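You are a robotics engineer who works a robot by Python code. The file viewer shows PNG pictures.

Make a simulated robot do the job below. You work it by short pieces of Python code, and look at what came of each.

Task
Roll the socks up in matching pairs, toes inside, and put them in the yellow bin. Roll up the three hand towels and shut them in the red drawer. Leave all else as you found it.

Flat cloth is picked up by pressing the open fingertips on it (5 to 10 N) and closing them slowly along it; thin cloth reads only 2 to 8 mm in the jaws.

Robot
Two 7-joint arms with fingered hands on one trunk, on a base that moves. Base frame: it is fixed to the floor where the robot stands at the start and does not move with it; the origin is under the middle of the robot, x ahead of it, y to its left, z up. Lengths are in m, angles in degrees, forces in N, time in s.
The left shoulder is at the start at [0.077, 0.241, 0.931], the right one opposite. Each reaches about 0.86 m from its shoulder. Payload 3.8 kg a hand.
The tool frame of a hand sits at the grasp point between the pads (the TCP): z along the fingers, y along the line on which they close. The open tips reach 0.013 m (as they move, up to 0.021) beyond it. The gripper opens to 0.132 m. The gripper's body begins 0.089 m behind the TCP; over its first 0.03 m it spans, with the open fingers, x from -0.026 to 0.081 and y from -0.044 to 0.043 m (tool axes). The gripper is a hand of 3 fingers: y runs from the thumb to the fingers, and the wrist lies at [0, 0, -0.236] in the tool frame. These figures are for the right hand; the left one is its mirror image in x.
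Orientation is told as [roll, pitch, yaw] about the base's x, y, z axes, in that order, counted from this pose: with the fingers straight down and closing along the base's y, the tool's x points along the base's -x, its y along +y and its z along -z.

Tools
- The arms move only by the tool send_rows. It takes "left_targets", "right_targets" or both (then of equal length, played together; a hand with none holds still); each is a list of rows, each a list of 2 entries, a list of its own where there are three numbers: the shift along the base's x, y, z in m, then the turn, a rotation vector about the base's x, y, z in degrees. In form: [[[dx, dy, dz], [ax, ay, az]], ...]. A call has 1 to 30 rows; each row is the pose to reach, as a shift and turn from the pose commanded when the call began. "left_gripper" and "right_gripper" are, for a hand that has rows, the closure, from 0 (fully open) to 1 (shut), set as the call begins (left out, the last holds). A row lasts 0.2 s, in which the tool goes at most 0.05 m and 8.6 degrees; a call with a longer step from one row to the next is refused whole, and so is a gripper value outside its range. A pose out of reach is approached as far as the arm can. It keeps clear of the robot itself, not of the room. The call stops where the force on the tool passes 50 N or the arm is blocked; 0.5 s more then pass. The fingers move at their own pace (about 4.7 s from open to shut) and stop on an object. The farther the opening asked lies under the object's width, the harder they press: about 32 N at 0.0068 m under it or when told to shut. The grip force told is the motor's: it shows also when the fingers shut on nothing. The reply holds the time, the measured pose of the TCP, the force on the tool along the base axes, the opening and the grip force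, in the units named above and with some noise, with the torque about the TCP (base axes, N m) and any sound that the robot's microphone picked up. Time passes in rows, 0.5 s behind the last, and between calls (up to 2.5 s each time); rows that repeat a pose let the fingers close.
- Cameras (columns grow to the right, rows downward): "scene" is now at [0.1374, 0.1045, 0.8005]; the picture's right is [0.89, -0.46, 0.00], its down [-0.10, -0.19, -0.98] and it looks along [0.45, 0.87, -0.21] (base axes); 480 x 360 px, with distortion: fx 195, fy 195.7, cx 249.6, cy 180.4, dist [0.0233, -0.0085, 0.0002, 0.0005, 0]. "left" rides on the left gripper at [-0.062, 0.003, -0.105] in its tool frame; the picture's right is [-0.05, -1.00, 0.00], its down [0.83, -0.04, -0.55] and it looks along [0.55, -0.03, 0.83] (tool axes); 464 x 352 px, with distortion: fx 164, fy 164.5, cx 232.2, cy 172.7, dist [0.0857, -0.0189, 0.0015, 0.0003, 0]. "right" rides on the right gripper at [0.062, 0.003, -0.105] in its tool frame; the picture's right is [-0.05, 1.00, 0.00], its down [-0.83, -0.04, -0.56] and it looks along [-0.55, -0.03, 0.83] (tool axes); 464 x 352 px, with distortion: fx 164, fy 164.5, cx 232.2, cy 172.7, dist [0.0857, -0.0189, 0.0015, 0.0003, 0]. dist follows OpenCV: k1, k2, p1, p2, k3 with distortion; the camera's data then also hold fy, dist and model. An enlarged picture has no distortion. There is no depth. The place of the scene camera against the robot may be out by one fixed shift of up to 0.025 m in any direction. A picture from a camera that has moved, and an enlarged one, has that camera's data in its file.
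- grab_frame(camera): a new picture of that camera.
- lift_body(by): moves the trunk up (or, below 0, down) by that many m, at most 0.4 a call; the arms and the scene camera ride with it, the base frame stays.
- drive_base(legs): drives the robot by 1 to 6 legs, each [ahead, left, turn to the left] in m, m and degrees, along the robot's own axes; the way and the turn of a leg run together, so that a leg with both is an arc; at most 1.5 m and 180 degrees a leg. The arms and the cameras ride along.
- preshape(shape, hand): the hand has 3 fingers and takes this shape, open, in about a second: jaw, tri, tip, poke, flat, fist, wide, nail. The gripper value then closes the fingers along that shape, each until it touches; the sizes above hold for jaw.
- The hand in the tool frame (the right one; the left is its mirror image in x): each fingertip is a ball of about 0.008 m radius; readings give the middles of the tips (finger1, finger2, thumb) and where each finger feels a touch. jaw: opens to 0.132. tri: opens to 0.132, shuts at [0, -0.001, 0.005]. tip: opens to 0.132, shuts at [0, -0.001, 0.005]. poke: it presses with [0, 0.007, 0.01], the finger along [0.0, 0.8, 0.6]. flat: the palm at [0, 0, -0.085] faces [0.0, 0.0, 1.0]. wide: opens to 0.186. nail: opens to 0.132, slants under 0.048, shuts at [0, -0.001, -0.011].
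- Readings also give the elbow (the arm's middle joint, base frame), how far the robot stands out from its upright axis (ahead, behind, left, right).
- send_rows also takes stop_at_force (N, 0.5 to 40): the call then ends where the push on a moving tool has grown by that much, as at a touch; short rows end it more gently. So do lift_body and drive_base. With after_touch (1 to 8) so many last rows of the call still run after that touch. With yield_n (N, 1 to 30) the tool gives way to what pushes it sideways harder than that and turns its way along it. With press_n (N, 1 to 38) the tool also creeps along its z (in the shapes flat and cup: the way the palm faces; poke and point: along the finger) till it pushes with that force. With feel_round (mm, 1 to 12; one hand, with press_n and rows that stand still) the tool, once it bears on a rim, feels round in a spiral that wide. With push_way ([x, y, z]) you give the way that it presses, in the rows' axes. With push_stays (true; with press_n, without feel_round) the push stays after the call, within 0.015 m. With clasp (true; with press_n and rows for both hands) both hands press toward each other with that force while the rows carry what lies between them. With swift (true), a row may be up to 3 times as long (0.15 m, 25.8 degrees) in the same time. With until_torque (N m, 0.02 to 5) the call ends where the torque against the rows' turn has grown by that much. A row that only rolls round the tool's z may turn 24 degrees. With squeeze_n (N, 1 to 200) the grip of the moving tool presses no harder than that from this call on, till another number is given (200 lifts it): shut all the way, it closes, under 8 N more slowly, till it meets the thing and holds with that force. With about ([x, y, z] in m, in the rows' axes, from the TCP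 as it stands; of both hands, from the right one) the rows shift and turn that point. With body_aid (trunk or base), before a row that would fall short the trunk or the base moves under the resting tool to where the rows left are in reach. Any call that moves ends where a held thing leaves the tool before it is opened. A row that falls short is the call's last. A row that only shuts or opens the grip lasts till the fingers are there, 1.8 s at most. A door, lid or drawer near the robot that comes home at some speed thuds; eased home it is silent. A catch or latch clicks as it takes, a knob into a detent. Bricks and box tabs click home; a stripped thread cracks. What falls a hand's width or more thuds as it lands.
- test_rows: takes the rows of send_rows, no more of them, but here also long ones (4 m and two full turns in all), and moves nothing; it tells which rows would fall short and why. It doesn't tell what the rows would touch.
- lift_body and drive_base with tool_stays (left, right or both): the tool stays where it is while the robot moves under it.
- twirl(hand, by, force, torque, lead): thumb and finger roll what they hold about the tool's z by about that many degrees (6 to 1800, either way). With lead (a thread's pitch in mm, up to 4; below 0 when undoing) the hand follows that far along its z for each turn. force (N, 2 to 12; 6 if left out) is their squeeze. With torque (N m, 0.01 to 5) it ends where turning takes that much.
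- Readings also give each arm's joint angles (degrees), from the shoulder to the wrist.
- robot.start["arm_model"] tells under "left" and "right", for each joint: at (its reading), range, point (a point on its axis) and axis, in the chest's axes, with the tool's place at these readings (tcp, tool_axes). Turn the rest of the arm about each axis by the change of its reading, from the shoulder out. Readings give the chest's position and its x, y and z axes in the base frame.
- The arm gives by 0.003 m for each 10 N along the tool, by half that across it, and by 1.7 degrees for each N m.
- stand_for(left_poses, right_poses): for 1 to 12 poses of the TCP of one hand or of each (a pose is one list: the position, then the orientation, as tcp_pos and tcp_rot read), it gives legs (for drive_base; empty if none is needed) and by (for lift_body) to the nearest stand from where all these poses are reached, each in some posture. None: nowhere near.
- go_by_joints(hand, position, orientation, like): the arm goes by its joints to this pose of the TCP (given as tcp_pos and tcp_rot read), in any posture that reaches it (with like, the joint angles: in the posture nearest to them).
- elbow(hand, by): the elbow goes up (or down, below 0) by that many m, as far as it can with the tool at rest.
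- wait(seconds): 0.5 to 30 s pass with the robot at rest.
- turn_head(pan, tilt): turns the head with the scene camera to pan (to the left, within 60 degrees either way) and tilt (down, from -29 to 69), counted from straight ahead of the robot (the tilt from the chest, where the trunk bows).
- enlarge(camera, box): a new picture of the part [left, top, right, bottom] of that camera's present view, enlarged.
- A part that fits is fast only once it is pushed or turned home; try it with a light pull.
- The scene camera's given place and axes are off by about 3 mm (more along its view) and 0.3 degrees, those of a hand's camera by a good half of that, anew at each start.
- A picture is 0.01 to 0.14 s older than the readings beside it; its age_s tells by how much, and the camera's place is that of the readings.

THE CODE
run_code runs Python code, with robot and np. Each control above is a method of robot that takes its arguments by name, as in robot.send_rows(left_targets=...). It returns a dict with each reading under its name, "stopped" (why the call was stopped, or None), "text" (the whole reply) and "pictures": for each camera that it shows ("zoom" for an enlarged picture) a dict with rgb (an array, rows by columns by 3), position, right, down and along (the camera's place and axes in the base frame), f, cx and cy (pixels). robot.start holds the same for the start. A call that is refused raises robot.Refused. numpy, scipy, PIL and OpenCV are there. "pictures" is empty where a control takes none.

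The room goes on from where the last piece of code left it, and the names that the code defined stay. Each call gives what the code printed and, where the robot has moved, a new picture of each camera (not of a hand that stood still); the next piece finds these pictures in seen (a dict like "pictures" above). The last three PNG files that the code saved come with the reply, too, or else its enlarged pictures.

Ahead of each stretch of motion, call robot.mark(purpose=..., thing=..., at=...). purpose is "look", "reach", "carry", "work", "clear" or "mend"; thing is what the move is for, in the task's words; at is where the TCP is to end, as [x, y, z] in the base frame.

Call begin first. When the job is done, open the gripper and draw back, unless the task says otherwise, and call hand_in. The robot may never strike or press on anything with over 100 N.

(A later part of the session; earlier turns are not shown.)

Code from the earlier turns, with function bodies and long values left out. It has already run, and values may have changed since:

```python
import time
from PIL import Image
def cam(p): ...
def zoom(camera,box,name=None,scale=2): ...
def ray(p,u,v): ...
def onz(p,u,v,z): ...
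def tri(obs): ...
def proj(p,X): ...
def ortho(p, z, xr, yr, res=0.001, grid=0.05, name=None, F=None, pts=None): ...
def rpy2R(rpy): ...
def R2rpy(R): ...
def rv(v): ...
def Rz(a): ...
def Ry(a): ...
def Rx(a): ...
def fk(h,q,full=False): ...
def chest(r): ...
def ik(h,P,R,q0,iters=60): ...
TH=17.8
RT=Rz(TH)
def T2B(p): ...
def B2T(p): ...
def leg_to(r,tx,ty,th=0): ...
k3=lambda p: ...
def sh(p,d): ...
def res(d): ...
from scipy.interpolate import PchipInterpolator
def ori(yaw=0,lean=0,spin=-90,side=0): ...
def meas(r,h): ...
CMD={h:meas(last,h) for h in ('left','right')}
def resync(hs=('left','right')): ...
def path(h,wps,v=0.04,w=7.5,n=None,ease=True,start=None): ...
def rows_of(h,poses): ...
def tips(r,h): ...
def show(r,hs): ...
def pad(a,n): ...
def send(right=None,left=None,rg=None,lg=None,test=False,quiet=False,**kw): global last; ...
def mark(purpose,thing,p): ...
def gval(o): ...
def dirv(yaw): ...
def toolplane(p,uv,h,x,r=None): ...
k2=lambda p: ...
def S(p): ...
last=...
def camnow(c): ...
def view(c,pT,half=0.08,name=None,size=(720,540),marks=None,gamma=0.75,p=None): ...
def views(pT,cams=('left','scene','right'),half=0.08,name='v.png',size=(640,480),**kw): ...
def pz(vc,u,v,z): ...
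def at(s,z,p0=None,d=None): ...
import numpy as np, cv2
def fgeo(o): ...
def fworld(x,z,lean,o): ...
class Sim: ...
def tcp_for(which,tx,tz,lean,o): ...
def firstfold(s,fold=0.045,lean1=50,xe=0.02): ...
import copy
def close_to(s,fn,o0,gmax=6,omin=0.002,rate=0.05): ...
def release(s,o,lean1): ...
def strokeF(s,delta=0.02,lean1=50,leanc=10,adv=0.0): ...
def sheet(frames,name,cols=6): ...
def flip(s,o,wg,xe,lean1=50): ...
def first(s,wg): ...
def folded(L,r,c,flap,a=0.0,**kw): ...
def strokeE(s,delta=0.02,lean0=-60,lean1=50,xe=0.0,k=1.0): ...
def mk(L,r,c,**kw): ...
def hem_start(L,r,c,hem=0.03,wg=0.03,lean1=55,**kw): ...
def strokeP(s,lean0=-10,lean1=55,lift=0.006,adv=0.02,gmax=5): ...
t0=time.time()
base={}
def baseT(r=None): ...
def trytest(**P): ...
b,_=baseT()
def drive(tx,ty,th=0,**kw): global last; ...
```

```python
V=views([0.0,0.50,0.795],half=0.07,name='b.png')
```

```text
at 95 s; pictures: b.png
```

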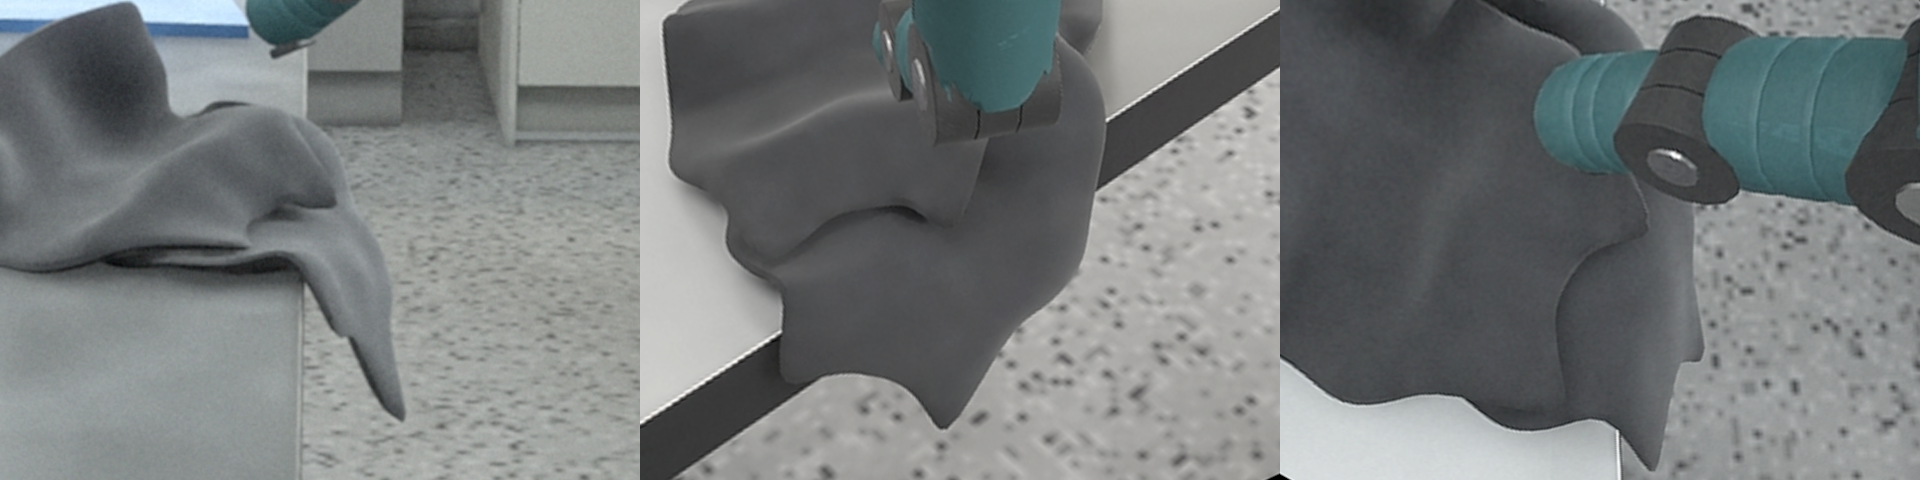

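```python
def T3(V,**uv):
    off={c:i*V[c]['img'].shape[1] for i,c in enumerate(V)}
    X,e=tri([(V[c],p[0]-off[c],p[1]) for c,p in uv.items()]);return B2T(X).round(4),e
print('R spike',T3(V,left=(402,420),scene=(945,428),right=(1700,360)))
print('L spike',T3(V,left=(340,336),scene=(787,380),right=(1652,470)))
print('upper R spike',T3(V,left=(333,205),scene=(960,222),right=(1646,230)))
print('edge scene',pz(V['scene'],0,427,0.8005),pz(V['scene'],639,12,0.8005))
print('edge left',pz(V['left'],302,400,0.8005),pz(V['left'],305,100,0.8005))
print('edge right',pz(V['right'],1619-1280,460,0.8005))
print('slab bottom',[pz(V['scene'],639,68,z) for z in (0.78,0.775,0.77)])
print('thumb',tips(last,'right')[2], T3(V,left=(275,14),right=(1580,115)))
```

```text
R spike (array([-0.0201,  0.5204,  0.7625]), [0.0029, 0.0019, 0.0043])
L spike (array([-0.0057,  0.5497,  0.7915]), [0.0023, 0.0023, 0.004])
upper R spike (array([-0.0054,  0.503 ,  0.8054]), [0.0029, 0.0018, 0.0042])
edge scene [7.000e-04 5.811e-01 8.005e-01] [0.0009 0.392  0.8005]
edge left [0.0032 0.6146 0.8005] [0.0038 0.3923 0.8005]
edge right [-0.0028  0.5475  0.8005]
slab bottom [array([4.000e-04, 3.874e-01, 7.800e-01]), array([0.0036, 0.3822, 0.775 ]), array([0.0068, 0.3771, 0.77  ])]
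thumb [-0.00097024  0.49910338  0.85139316] (array([0.0064, 0.4976, 0.8447]), [0.0032, 0.0032])
at 95 s; pictures: none, as the robot has not moved
```

```python
def spiral(L,r,c,R0,deg,**kw):
    s=Sim(L=L,r=r,c=c,**kw);th=np.linspace(0,np.radians(deg),800);R=R0+(2*r+0.0003)*th/(2*np.pi);ph=th[-1]-th
    P=np.stack([0.15-R*np.sin(ph),r+R[-1]-R*np.cos(ph)],1);P=np.vstack([P,P[-1]+np.c_[np.linspace(0.001,0.5,400),np.zeros(400)]])
    u=np.r_[0,np.cumsum(np.linalg.norm(np.diff(P,axis=0),axis=1))];t=np.arange(s.N)*s.h
    s.p=np.stack([np.interp(t,u,P[:,0]),np.interp(t,u,P[:,1])],1);s.hand=np.array([0,0.3,0,0.05]);s.x0=0.04;return s
fr=[]
# droop check
for c_ in (0.012,0.015,0.018,0.022):
    s=Sim(L=0.2,r=0.0025,c=c_,x0=-0.04);s.hand=np.array([0,0.3,0,0.05]);s.run([(1.0,*s.hand)]);print(c_,s.p[0].round(4))
for c_ in (0.013,0.018):
  for R0,deg in ((0.008,400),(0.008,600),(0.013,400),(0.013,580),(0.018,400),(0.018,580)):
    s=spiral(0.36,0.003,c_,R0,deg);s.run([(1.2,*s.hand)]);s.snap('c%.0f R%.0f %d'%(c_*1e3,R0*1e3,deg));fr+=s.frames
sheet(fr,'a.png',6)
```

```text
0.012 [-0.0039 -0.0363]
0.015 [-0.0077 -0.0358]
0.018 [-0.0116 -0.0348]
0.022 [-0.0188 -0.0319]
at 95 s; pictures: a.png
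```

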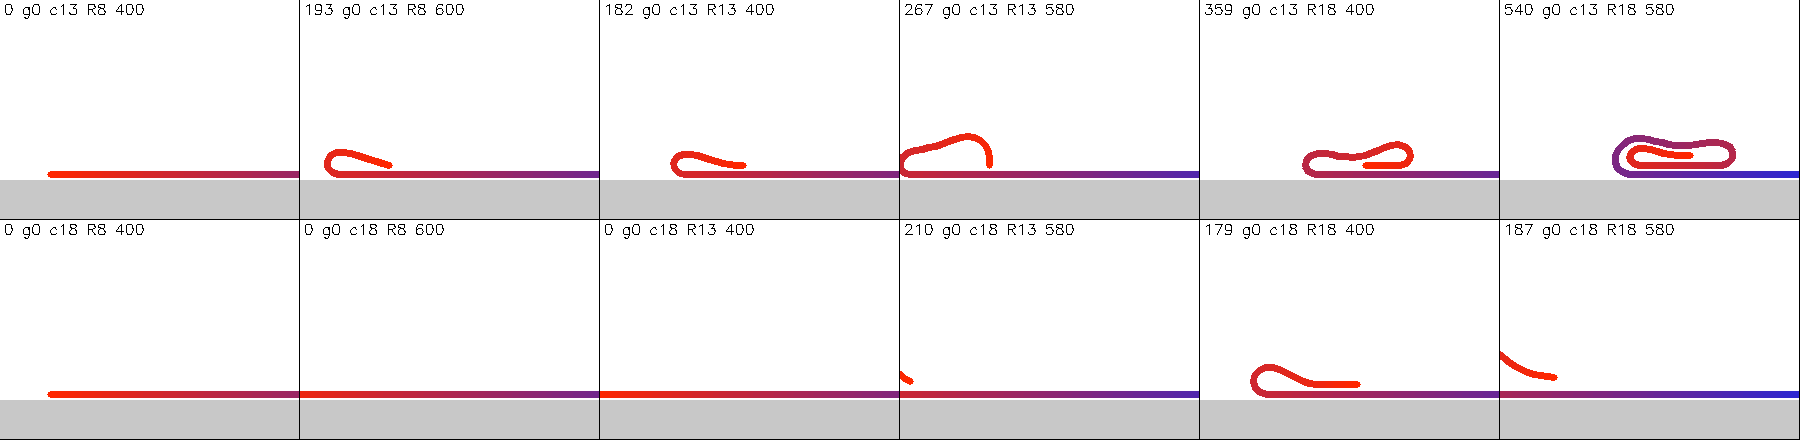

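```python
def tcp_from(tip,which,R,o):
    y=o/2+0.008;loc=np.array([0,y if which=='f' else -y-0.0005,0.005 if which=='f' else 0.004]);return (np.array(tip,float)-R@loc,R)
def thumbp(p,yaw,lean,o,spin=-90): return tcp_from(p,'t',ori(yaw,lean,spin),o)
def fingp(p,yaw,lean,o,spin=-90): return tcp_from(p,'f',ori(yaw,lean,spin),o)
pa=path('right',[thumbp([-0.05,0.535,0.82],-30,-55,0.065),thumbp([-0.055,0.553,0.768],-30,-68,0.065),thumbp([-0.013,0.536,0.759],-30,-68,0.065)],v=0.018)
print(len(pa))
if send(right=pa,test=True):
    mark('reach','grey socks',[-0.012,0.523,0.805])
    r=send(right=pa,rg=gval(0.065));print(tips(r,'right').round(4))
    V=views([-0.005,0.52,0.795],half=0.07,name='b.png')
```

```text
11
right hand would fall short: row 3, 4, 5, 6, 7, 8, 9, 10, 11 (row 3: the arm would meet the robot's body; short by 0.009 m and 2.0 degrees; another posture of the arm reaches the last pose; with body_aid the robot looks for a place from which the rows are in reach)
right fingertips at the last pose, as now bent (base frame): [[0.416, 0.32, 0.829], [0.411, 0.296, 0.829], [0.387, 0.314, 0.763]]
at 95 s; pictures: scene
```

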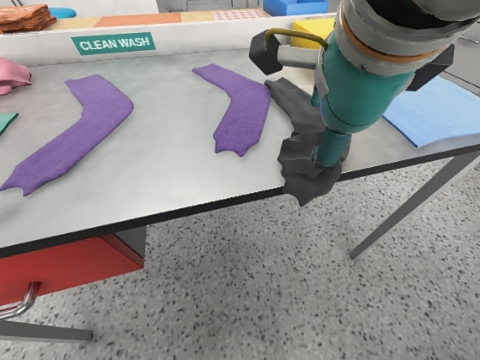

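```python
def shifted(seq,db): return [(p-np.array([db[0],db[1],0]),R) for p,R in seq]
for db in ((0,0),(0,0.08),(0,0.14),(-0.03,0),(-0.03,0.08)):
  for yaw,ln in ((-30,-65),(-15,-65),(0,-65)):
    seq=[thumbp([-0.04,0.535,0.82],yaw,-50,0.065),thumbp([-0.045,0.54,0.768],yaw,ln,0.065),thumbp([-0.013,0.536,0.759],yaw,ln,0.065),thumbp([-0.02,0.527,0.796],yaw,-60,0.0),
         (np.array([-0.01,0.52,0.85]),ori(yaw,-10)),(np.array([0.03,0.50,0.85]),ori(-30,30)),(np.array([0.06,0.485,0.835]),ori(-30,50)),(np.array([0.085,0.47,0.86]),ori(-30,45))]
    print(db,yaw,trytest(right=shifted(seq,db))[:130])
```

```text
(0, 0) -30 right hand would fall short: row 1, 2, 3 (row 1: the arm would meet the robot's body; short by 0.018 m and 4.0 degrees; another po
(0, 0) -15 right hand would fall short: row 2 (row 2: joint 6, 7 at its end (1 is at the shoulder); short by 0.016 m and 5.0 degrees; another
(0, 0) 0 OK
(0, 0.08) -30 right hand would fall short: row 2, 3, 4 (row 2: joint 6, 7 at its end (1 is at the shoulder); short by 0.026 m and 8.0 degrees; a
(0, 0.08) -15 right hand would fall short: row 1, 2 (row 1: joint 4, 7 at its end (1 is at the shoulder); short by 0.006 m and 2.0 degrees; anot
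(0, 0.08) 0 right hand would fall short: row 1 (row 1: joint 3, 4, 7 at its end (1 is at the shoulder); short by 0.022 m and 12.0 degrees; ano
(0, 0.14) -30 OK
(0, 0.14) -15 right hand would fall short: row 1 (row 1: joint 3, 4, 7 at its end (1 is at the shoulder); short by 0.041 m and 7.0 degrees; anot
(0, 0.14) 0 right hand would fall short: row 1, 2 (row 1: joint 4 at its end (1 is at the shoulder); short by 0.056 m and 17.0 degrees; anothe
(-0.03, 0) -30 right hand would fall short: row 2 (row 2: joint 6, 7 at its end (1 is at the shoulder); short by 0.005 m and 2.0 degrees; another
(-0.03, 0) -15 OK
(-0.03, 0) 0 OK
(-0.03, 0.08) -30 right hand would fall short: row 2 (row 2: joint 6, 7 at its end (1 is at the shoulder); short by 0.008 m and 3.0 degrees; the las
(-0.03, 0.08) -15 OK
(-0.03, 0.08) 0 OK
at 95 s; pictures: scene
```

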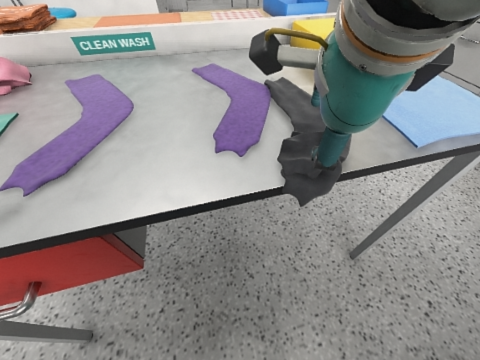

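```python
for db in ((0,0),(0,0.06),(-0.03,0),(-0.03,0.06),(-0.03,0.12)):
  for yaw,ln in ((-30,-62),(-18,-62),(0,-62)):
    seq=[(np.array([0.01,0.49,0.89]),ori(-20,-35,0)),(np.array([-0.01,0.51,0.88]),ori(yaw,-40,90)),fingp([-0.04,0.535,0.82],yaw,-50,0.065,90),fingp([-0.04,0.54,0.768],yaw,ln,0.065,90),fingp([-0.013,0.536,0.759],yaw,ln,0.065,90),fingp([-0.02,0.527,0.796],yaw,-60,0.0,90),
         (np.array([-0.01,0.52,0.85]),ori(yaw,-10,90)),(np.array([0.03,0.50,0.85]),ori(yaw,30,90)),(np.array([0.06,0.485,0.835]),ori(yaw,50,90)),(np.array([0.085,0.47,0.86]),ori(yaw,45,90))]
    print(db,yaw,trytest(right=shifted(seq,db))[:130])
```

```text
(0, 0) -30 right hand would fall short: row 3, 4, 5, 6, 7 (row 3: the arm would meet the robot's body; short by 0.028 m and 12.0 degrees; ano
(0, 0) -18 right hand would fall short: row 2, 3, 4, 5, 6, 7, 8, 9, 10 (row 2: joint 4, 6, 7 at its end (1 is at the shoulder); short by 0.01
(0, 0) 0 right hand would fall short: row 2, 3, 4, 5, 6, 7, 8, 9, 10 (row 2: the arm would meet the robot's body; short by 0.006 m and 51.0
(0, 0.06) -30 OK
(0, 0.06) -18 right hand would fall short: row 2, 3, 4, 5, 6, 7, 8, 9, 10 (row 2: joint 4, 7 at its end (1 is at the shoulder); short by 0.02 m 
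(0, 0.06) 0 right hand would fall short: row 2, 3, 4, 5, 6, 7, 8, 9, 10 (row 2: joint 4, 7 at its end (1 is at the shoulder); short by 0.015 m
(-0.03, 0) -30 OK
(-0.03, 0) -18 right hand would fall short: row 2, 3, 4, 5, 6, 7, 8, 9, 10 (row 2: joint 6, 7 at its end (1 is at the shoulder); short by 0.011 m
(-0.03, 0) 0 right hand would fall short: row 2, 3, 4, 5, 6, 7, 8, 9, 10 (row 2: the arm would meet the robot's body; short by 0.002 m and 15.0
(-0.03, 0.06) -30 OK
(-0.03, 0.06) -18 right hand would fall short: row 2, 3, 4, 5, 6, 7, 8, 9, 10 (row 2: the arm would meet the robot's body; short by 0.003 m and 25.0
(-0.03, 0.06) 0 right hand would fall short: row 2, 3, 4, 5, 6, 7, 8, 9, 10 (row 2: the arm would meet the robot's body; short by 0.001 m and 6.0 
(-0.03, 0.12) -30 right hand would fall short: row 9, 10 (row 9: joint 6 at its end (1 is at the shoulder); short by 0.004 m and 2.0 degrees; the la
(-0.03, 0.12) -18 right hand would fall short: row 2, 3, 4, 5, 6, 7, 8, 9, 10 (row 2: the arm would meet the robot's body; short by 0.002 m and 15.0
(-0.03, 0.12) 0 right hand would fall short: row 3, 4, 5, 6, 7, 8, 9, 10 (row 3: the arm would meet the robot's body; short by 0.017 m and 5.0 deg
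at 95 s; pictures: scene
```

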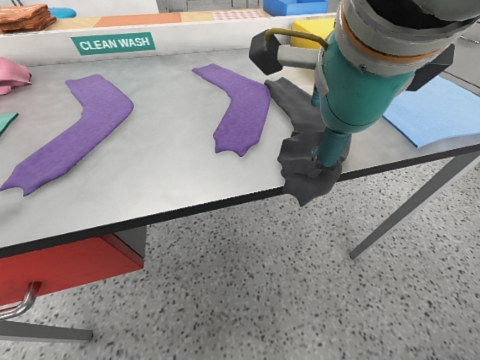

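```python
mark('reach','grey socks',[-0.012,0.523,0.805])
drive(-0.392,0.69)
p1=path('right',[(np.array([-0.005,0.51,0.885]),ori(-30,-35,-10)),(np.array([-0.02,0.53,0.875]),ori(-30,-42,70))],v=0.02,w=8,ease=False)
p2=path('right',[fingp([-0.045,0.545,0.815],-30,-50,0.065,90),fingp([-0.048,0.555,0.766],-30,-62,0.065,90),fingp([-0.017,0.536,0.755],-30,-62,0.065,90)],v=0.018,start=p1[-1])
if send(right=p1,test=True):
    r=send(right=p1,rg=gval(0.065),quiet=True)
    if send(right=p2,test=True):
        r=send(right=p2);print(tips(r,'right').round(4))
V=views([-0.005,0.52,0.795],half=0.07,name='b.png')
```

```text
base [-0.387  0.689  0.   ] 0.3 None
every row is in reach
every row is in reach
right T [-0.0051  0.5286  0.7938] z-axis [ 0.76 -0.44 -0.47] F [0.  0.1 0.2] open 0.0642 grip 0.0 q [102.0, 2.6, -140.1, 114.5, 51.5, -95.4, 4.8] tipz [0.7561 0.7559 0.8283]
    time: 102.6 | right joints allow a turn about the tool's z of: [190.0, -180.0]
[[-0.0232  0.5256  0.7561]
 [-0.0115  0.5459  0.7559]
 [ 0.0146  0.5173  0.8283]]
at 103 s; pictures: scene, right, left, b.png
```

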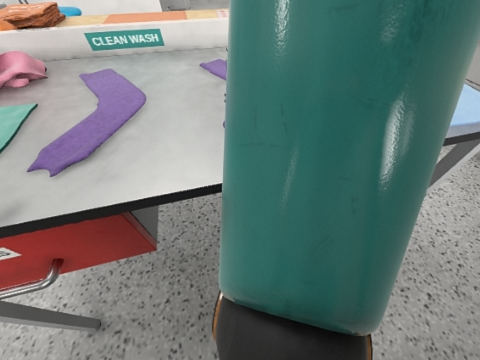

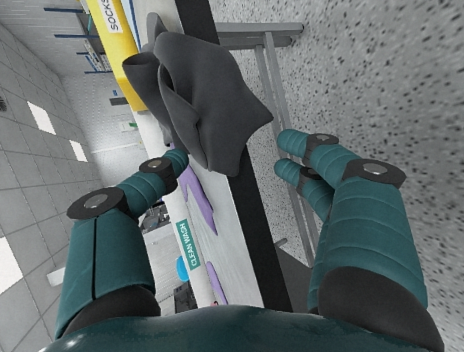

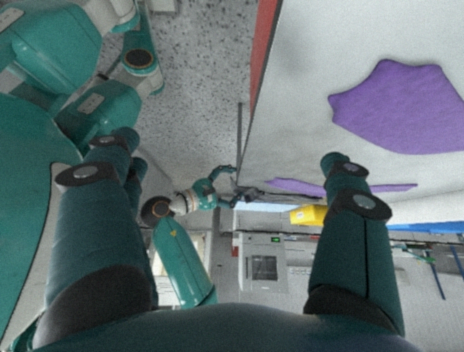

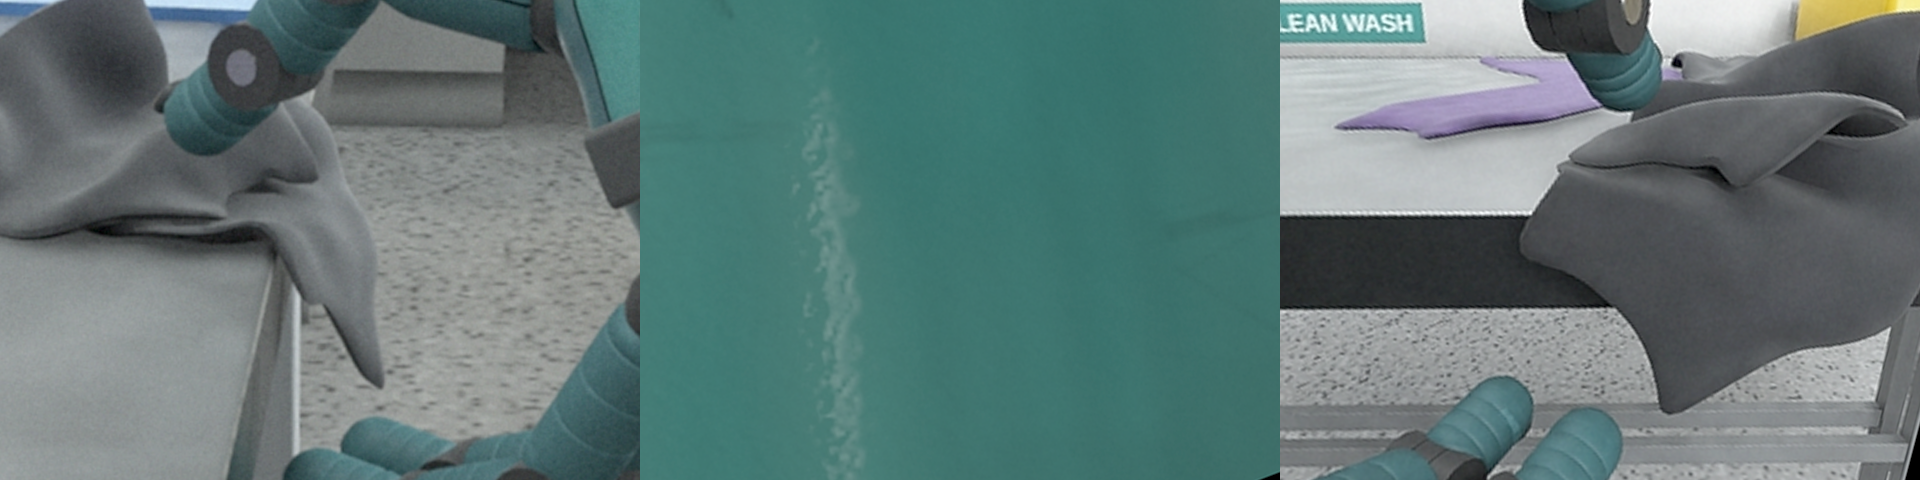

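```python
print('R spike',T3(V,left=(380,386),right=(1672,412)))
print('L spike',T3(V,left=(318,302),right=(1524,255)))
print('f right',T3(V,left=(366,442),right=(1592,440)))
print('f left',T3(V,left=(312,476),right=(1503,405)))
print('thumb',T3(V,left=(200,120),right=(1628,80)))
print('edge',pz(V['left'],262,320,0.8005),pz(V['right'],100,214,0.8005))
```

```text
R spike (array([-0.0173,  0.5043,  0.7568]), [0.0013, 0.0013])
L spike (array([-0.0045,  0.5376,  0.7888]), [0.0024, 0.0024])
f right (array([-0.0152,  0.5221,  0.7489]), [0.0002, 0.0002])
f left (array([-0.0042,  0.5444,  0.7499]), [0.0005, 0.0005])
thumb (array([0.0218, 0.5134, 0.8232]), [0.003, 0.003])
edge [0.0026 0.592  0.8005] [-0.0027  0.5678  0.8005]
at 103 s; pictures: none, as the robot has not moved
```

```python
def rayT(vc,u,v):
    o,d=ray(vc,u,v);return B2T(o),RT.T@d
o,d1=rayT(V['right'],60,215);_,d2=rayT(V['right'],60,307)
s1=d1[2]/d1[0];s2=d2[2]/d2[0];dx=0.02/(s1-s2);print('cam',o,'edge x',o[0]+dx,'z',o[2]+s1*dx)
for t in tips(last,'right'):print([round(float(a),1) for a in proj(V['right'],T2B(t))],[round(float(a),1) for a in proj(V['left'],T2B(t))])
for x in (-0.012,-0.018,-0.024):
    o,d=rayT(V['right'],1672-1280,412);print((o+d*(x-o[0])/d[0]).round(4))
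pl_=camnow('left');Image.fromarray(view('left',[0.085,0.915,0.803],0.05,marks=[[0.0745,0.897,0.802],[0.094,0.936,0.802]])['img']).save('a.png')
```

```text
cam [-0.11691461  0.52203015  0.8398    ] edge x -0.01581884666805157 z 0.8048732234206494
[295.2, 440.5] [401.2, 417.4]
[209.5, 406.9] [344.7, 451.1]
[330.2, 73.4] [230.1, 87.7]
[-0.012   0.5032  0.7541]
[-0.018   0.5043  0.759 ]
[-0.024   0.5054  0.7639]
at 103 s; pictures: a.png
```

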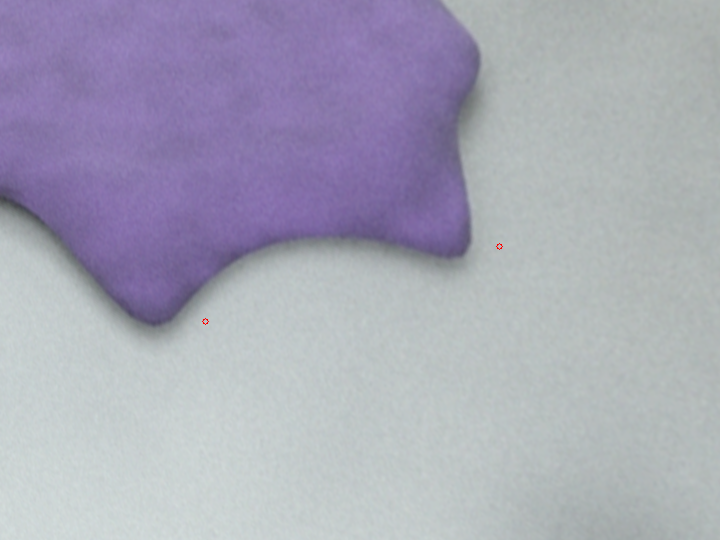

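```python
def track(pts,o0,o1,yaw,leans,n,which='f',spin=90,rate=0.0056):
    # poses that lead one finger side along pts while the grip goes from o0 to o1
    pts=np.array(pts,float);s=np.r_[0,np.cumsum(np.linalg.norm(np.diff(pts,axis=0),axis=1)+1e-6)];ip=PchipInterpolator(s/s[-1],pts);out=[]
    for i in range(1,n+1):
        o=o0+np.sign(o1-o0)*min(abs(o1-o0),rate*i);f=i/n
        out.append(tcp_from(ip(f),which,ori(yaw,leans[0]+(leans[1]-leans[0])*f,spin),o))
    return out
pa=path('right',[fingp([-0.011,0.514,0.754],-30,-62,0.065,90),fingp([-0.011,0.513,0.764],-30,-62,0.065,90)],v=0.01,ease=False)
pb=track([[-0.011,0.513,0.764],[-0.022,0.513,0.773],[-0.026,0.514,0.787],[-0.023,0.513,0.797]],0.065,0.022,-30,(-62,-60),8)
if send(right=pa+pb,test=True):
    r=send(right=pa,quiet=True);r=send(right=pb,rg=gval(0.022),stop_at_force=6);print(tips(r,'right').round(4))
V=views([-0.01,0.515,0.80],cams=('left','right'),half=0.06,name='b.png',size=(800,600))
```

```text
every row is in reach
right T [-0.0192  0.5104  0.8163] z-axis [ 0.75 -0.43 -0.5 ] F [ 0.4 -0.2 -0.2] open 0.0228 grip 0.0 q [105.4, 5.8, -139.9, 122.7, 51.0, -95.1, 7.9] tipz [0.7968 0.7971 0.8314]
    time: 105.9 | right joints allow a turn about the tool's z of: [180.0, -180.0]
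[[-0.0303  0.5018  0.7968]
 [-0.0178  0.5233  0.7971]
 [-0.0073  0.504   0.8314]]
at 106 s; pictures: scene, right, b.png
```

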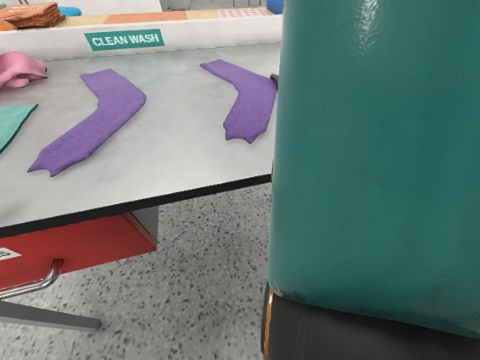

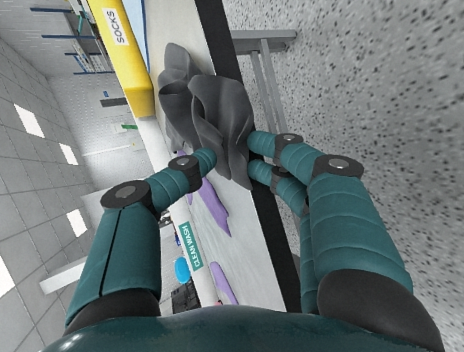

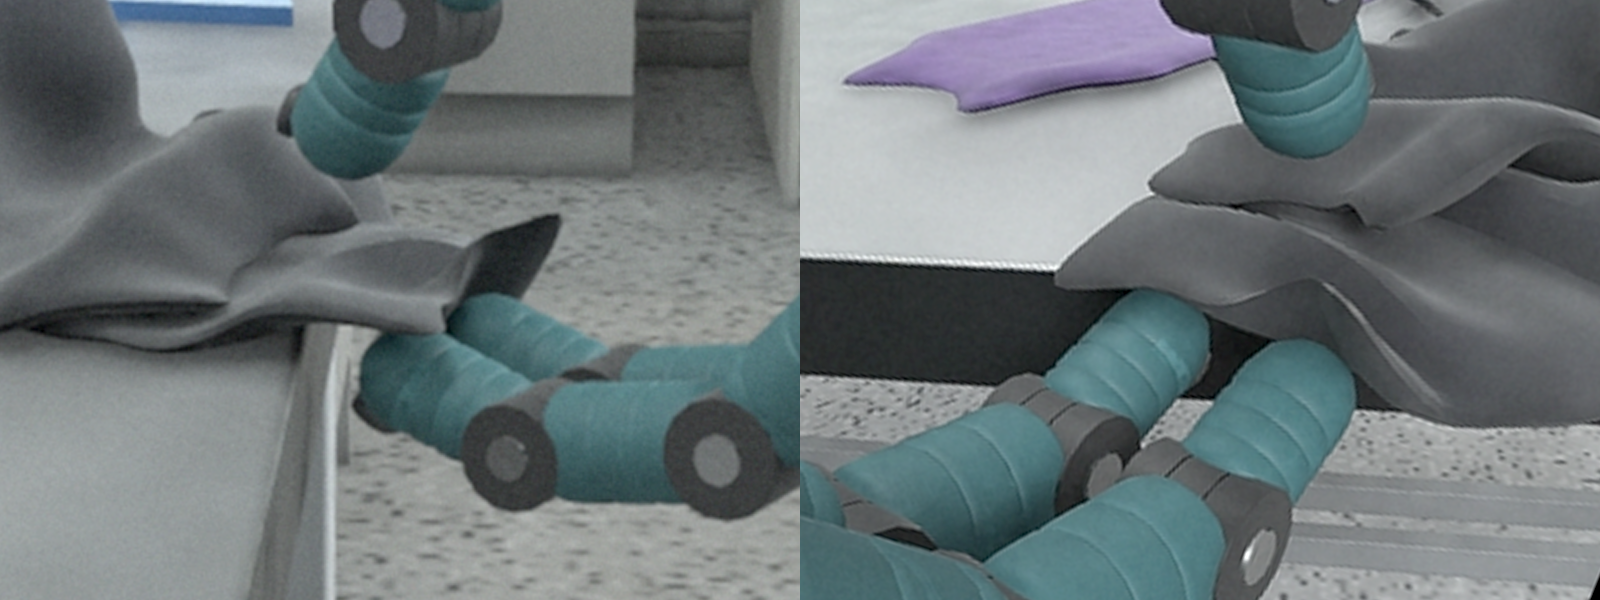

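```python
pa=path('right',[fingp([-0.021,0.512,0.810],-30,-57,0.022,90),fingp([-0.012,0.507,0.817],-30,-53,0.022,90),fingp([0.0,0.50,0.819],-30,-50,0.022,90)],v=0.008,ease=False)
r=send(right=pa,stop_at_force=5);print(tips(r,'right').round(4))
V=views([0.005,0.50,0.82],cams=('left','right'),half=0.06,name='b.png',size=(800,600))
```

```text
right T [0.0062 0.4959 0.8374] z-axis [ 0.66 -0.38 -0.65] F [ 0.3 -0.1 -0.1] open 0.023 grip 0.2 q [110.2, 21.8, -136.7, 127.8, 45.2, -84.4, -3.9] tipz [0.8191 0.8194 0.85  ]
    time: 108.1 | right joints allow a turn about the tool's z of: [230.0, -180.0]
[[-0.0078  0.489   0.8191]
 [ 0.0048  0.5105  0.8194]
 [ 0.0202  0.4883  0.85  ]]
at 108 s; pictures: scene, right, b.png
```

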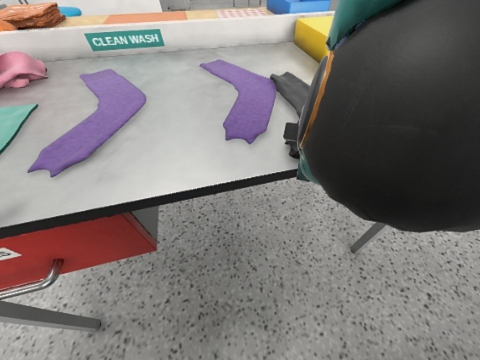

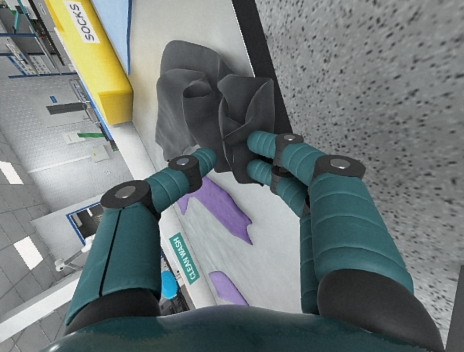

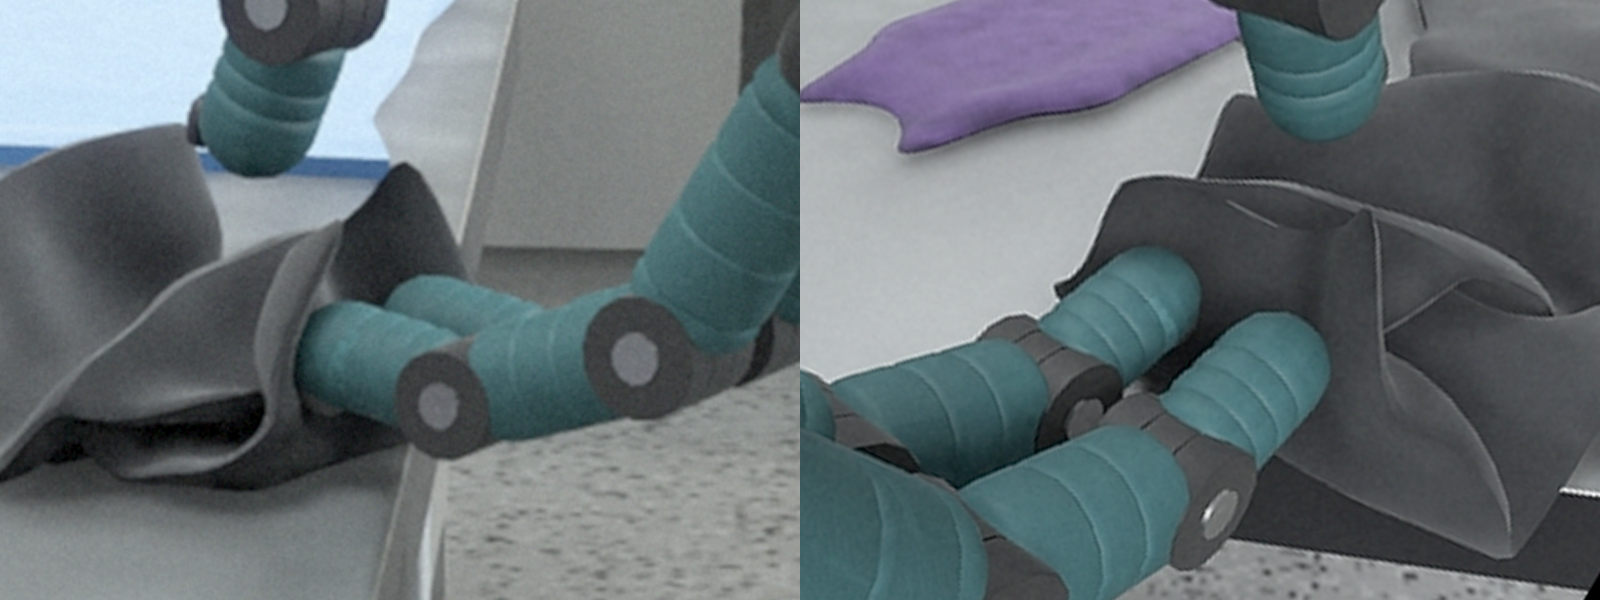

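```python
pa=track([[0.0,0.50,0.819],[0.002,0.499,0.816]],0.022,0.022,-30,(-50,-12),5)
r=send(right=pa,quiet=True)
V=views([0.012,0.495,0.82],cams=('left','right'),half=0.06,name='a.png',size=(800,600))
pb=track([[0.002,0.499,0.816],[0.005,0.497,0.816]],0.022,0.0,-30,(-12,-10),5)
r=send(right=pb,rg=1.0,squeeze_n=12);print(tips(r,'right').round(4))
V=views([0.012,0.495,0.82],cams=('left','right'),half=0.06,name='b.png',size=(800,600))
```

```text
right T [0.0106 0.4934 0.8228] z-axis [ 0.15 -0.09 -0.98] F [0.2 0.5 0.7] open 0.0 grip 7.0 q [108.5, 51.8, -126.0, 118.3, 72.9, -47.6, -56.9] tipz [0.8145 0.8149 0.8193]
    time: 111.3 | right joints allow a turn about the tool's z of: [240.0, -120.0]
[[0.     0.4849 0.8145]
 [0.0132 0.5061 0.8149]
 [0.0221 0.4858 0.8193]]
at 112 s; pictures: scene, right, a.png, b.png
```

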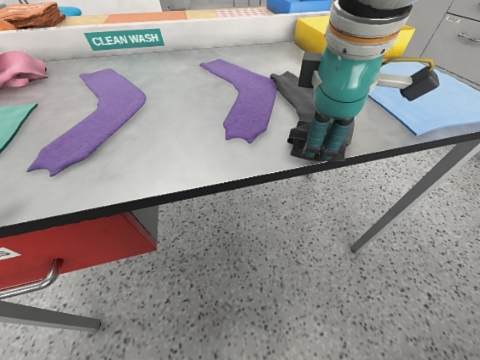

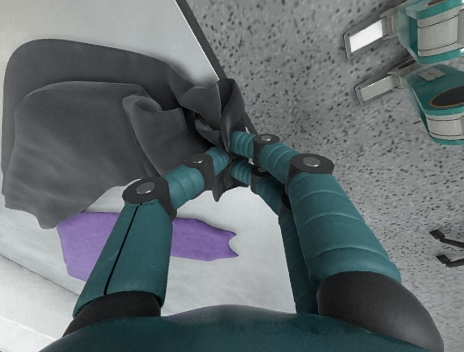

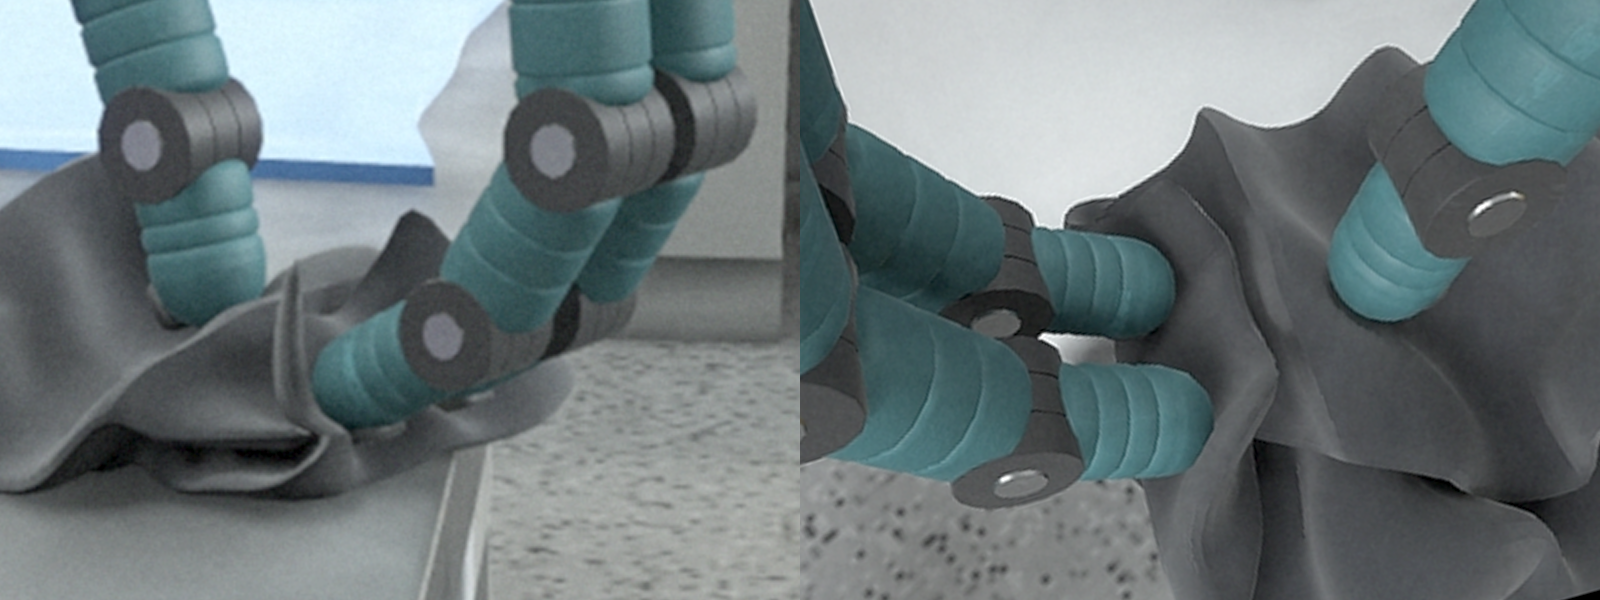

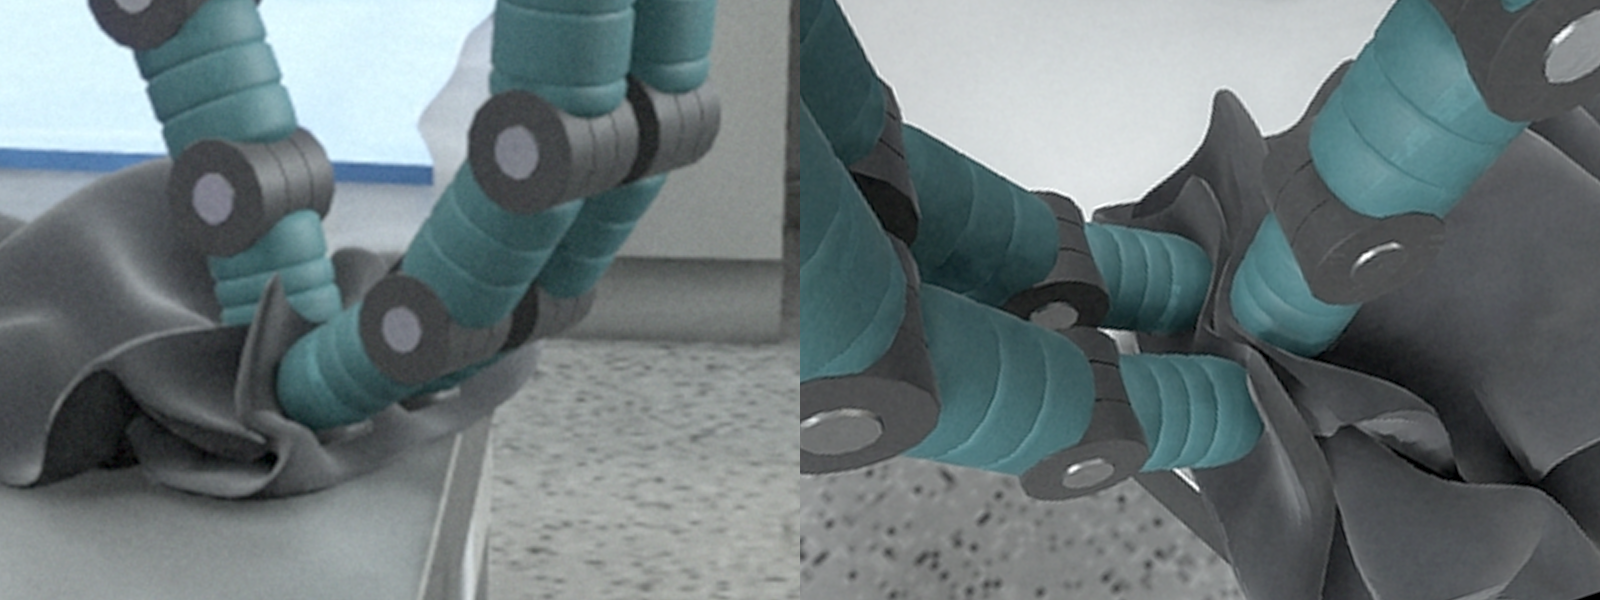

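```python
p0=np.array([0.011,0.493,0]);d=dirv(-30)
pa=path('right',[(at(-0.004,0.85,p0,d),ori(-30,-5,90)),(at(0.0,0.878,p0,d),ori(-30,12,90)),(at(0.03,0.872,p0,d),ori(-30,35,90)),(at(0.055,0.85,p0,d),ori(-30,47,90)),(at(0.06,0.836,p0,d),ori(-30,48,90))],v=0.014)
if send(right=pa,test=True):
    mark('work','grey socks',pa[-1][0])
    r=send(right=pa)
    V=views([0.05,0.47,0.82],half=0.08,name='b.png')
```

```text
every row is in reach
right T [0.0626 0.4633 0.8362] z-axis [-0.64  0.37 -0.67] F [0.1 0.6 0.5] open 0.0 grip 12.1 q [80.7, 36.1, -101.4, 32.3, 142.5, -102.8, -145.0] tipz [0.8361 0.8363 0.8259]
    time: 114.6 | right joints allow a turn about the tool's z of: [320.0, -30.0]
at 115 s; pictures: scene, right, b.png
```

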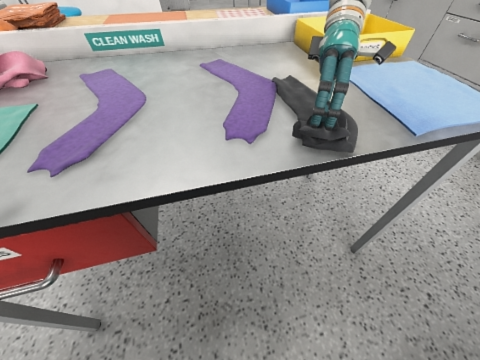

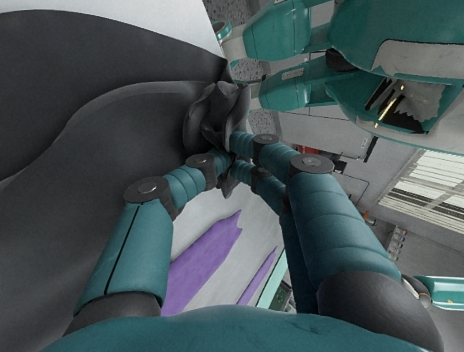

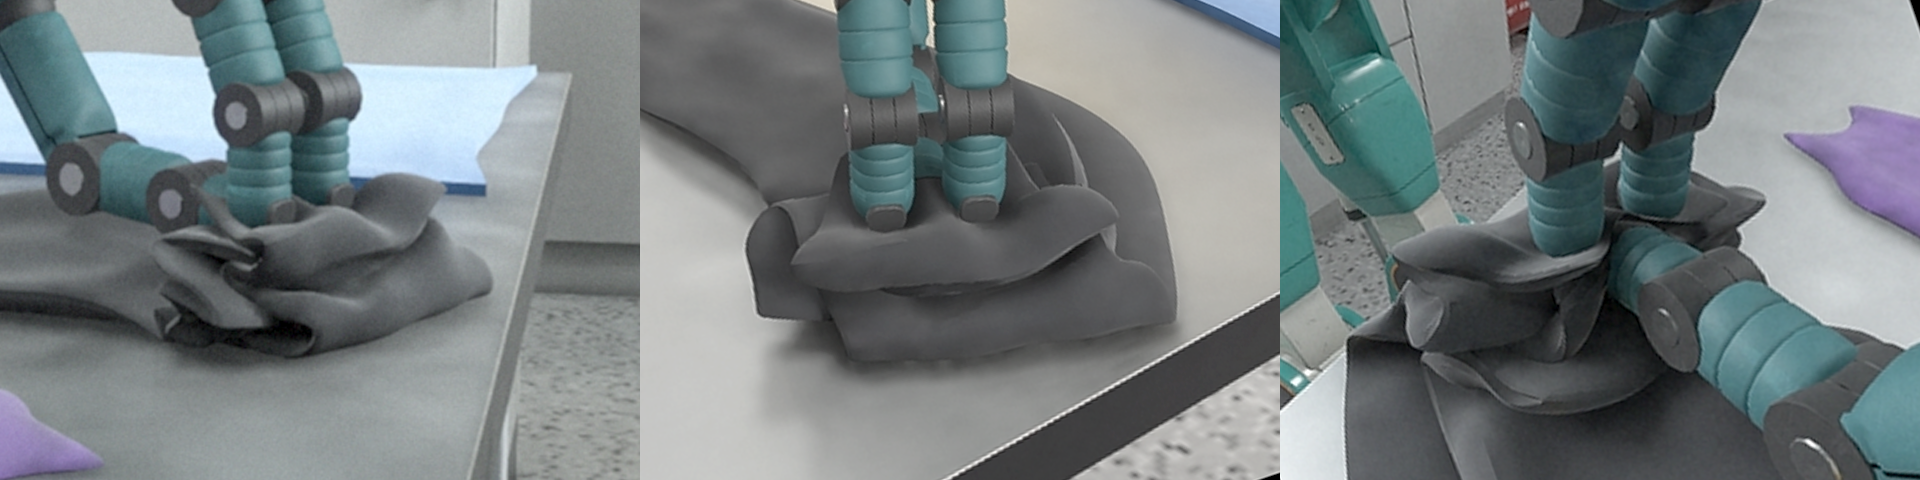

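```python
pa=path('right',[(at(0.075,0.836,p0,d),ori(-30,45,90))],v=0.008,ease=False)
r=send(right=pa,quiet=True)
f0=tips(r,'right')[:2].mean(0);print(f0)
pb=track([f0,f0+0.004*d+[0,0,-0.002],f0+0.006*d+[0,0,-0.006]],0.0,0.035,-30,(45,10),7)
r=send(right=pb,rg=gval(0.035))
V=views([0.06,0.465,0.82],half=0.08,name='a.png')
r=send(right=path('right',[(at(0.085,0.87,p0,d),ori(-30,0,90))],v=0.015))
V=views([0.06,0.465,0.82],half=0.08,name='b.png')
```

```text
[0.06882501 0.45898498 0.83555188]
right T [0.0963 0.4437 0.8307] z-axis [-0.15  0.09 -0.98] F [0.1 0.1 1. ] open 0.037 grip 0.0 q [96.3, 55.2, -112.6, 81.5, 117.8, -59.1, -117.4] tipz [0.8301 0.8303 0.82  ]
    time: 117.3 | right joints allow a turn about the tool's z of: [310.0, -60.0]
right T [0.084  0.4503 0.8705] z-axis [ 0. -0. -1.] F [-0.   0.2  0.1] open 0.0357 grip 0.2 q [106.5, 59.4, -118.3, 97.7, 105.5, -53.3, -100.2] tipz [0.8652 0.8656 0.8666]
    time: 118.8 | right joints allow a turn about the tool's z of: [280.0, -70.0]
at 119 s; pictures: scene, right, a.png, b.png
```

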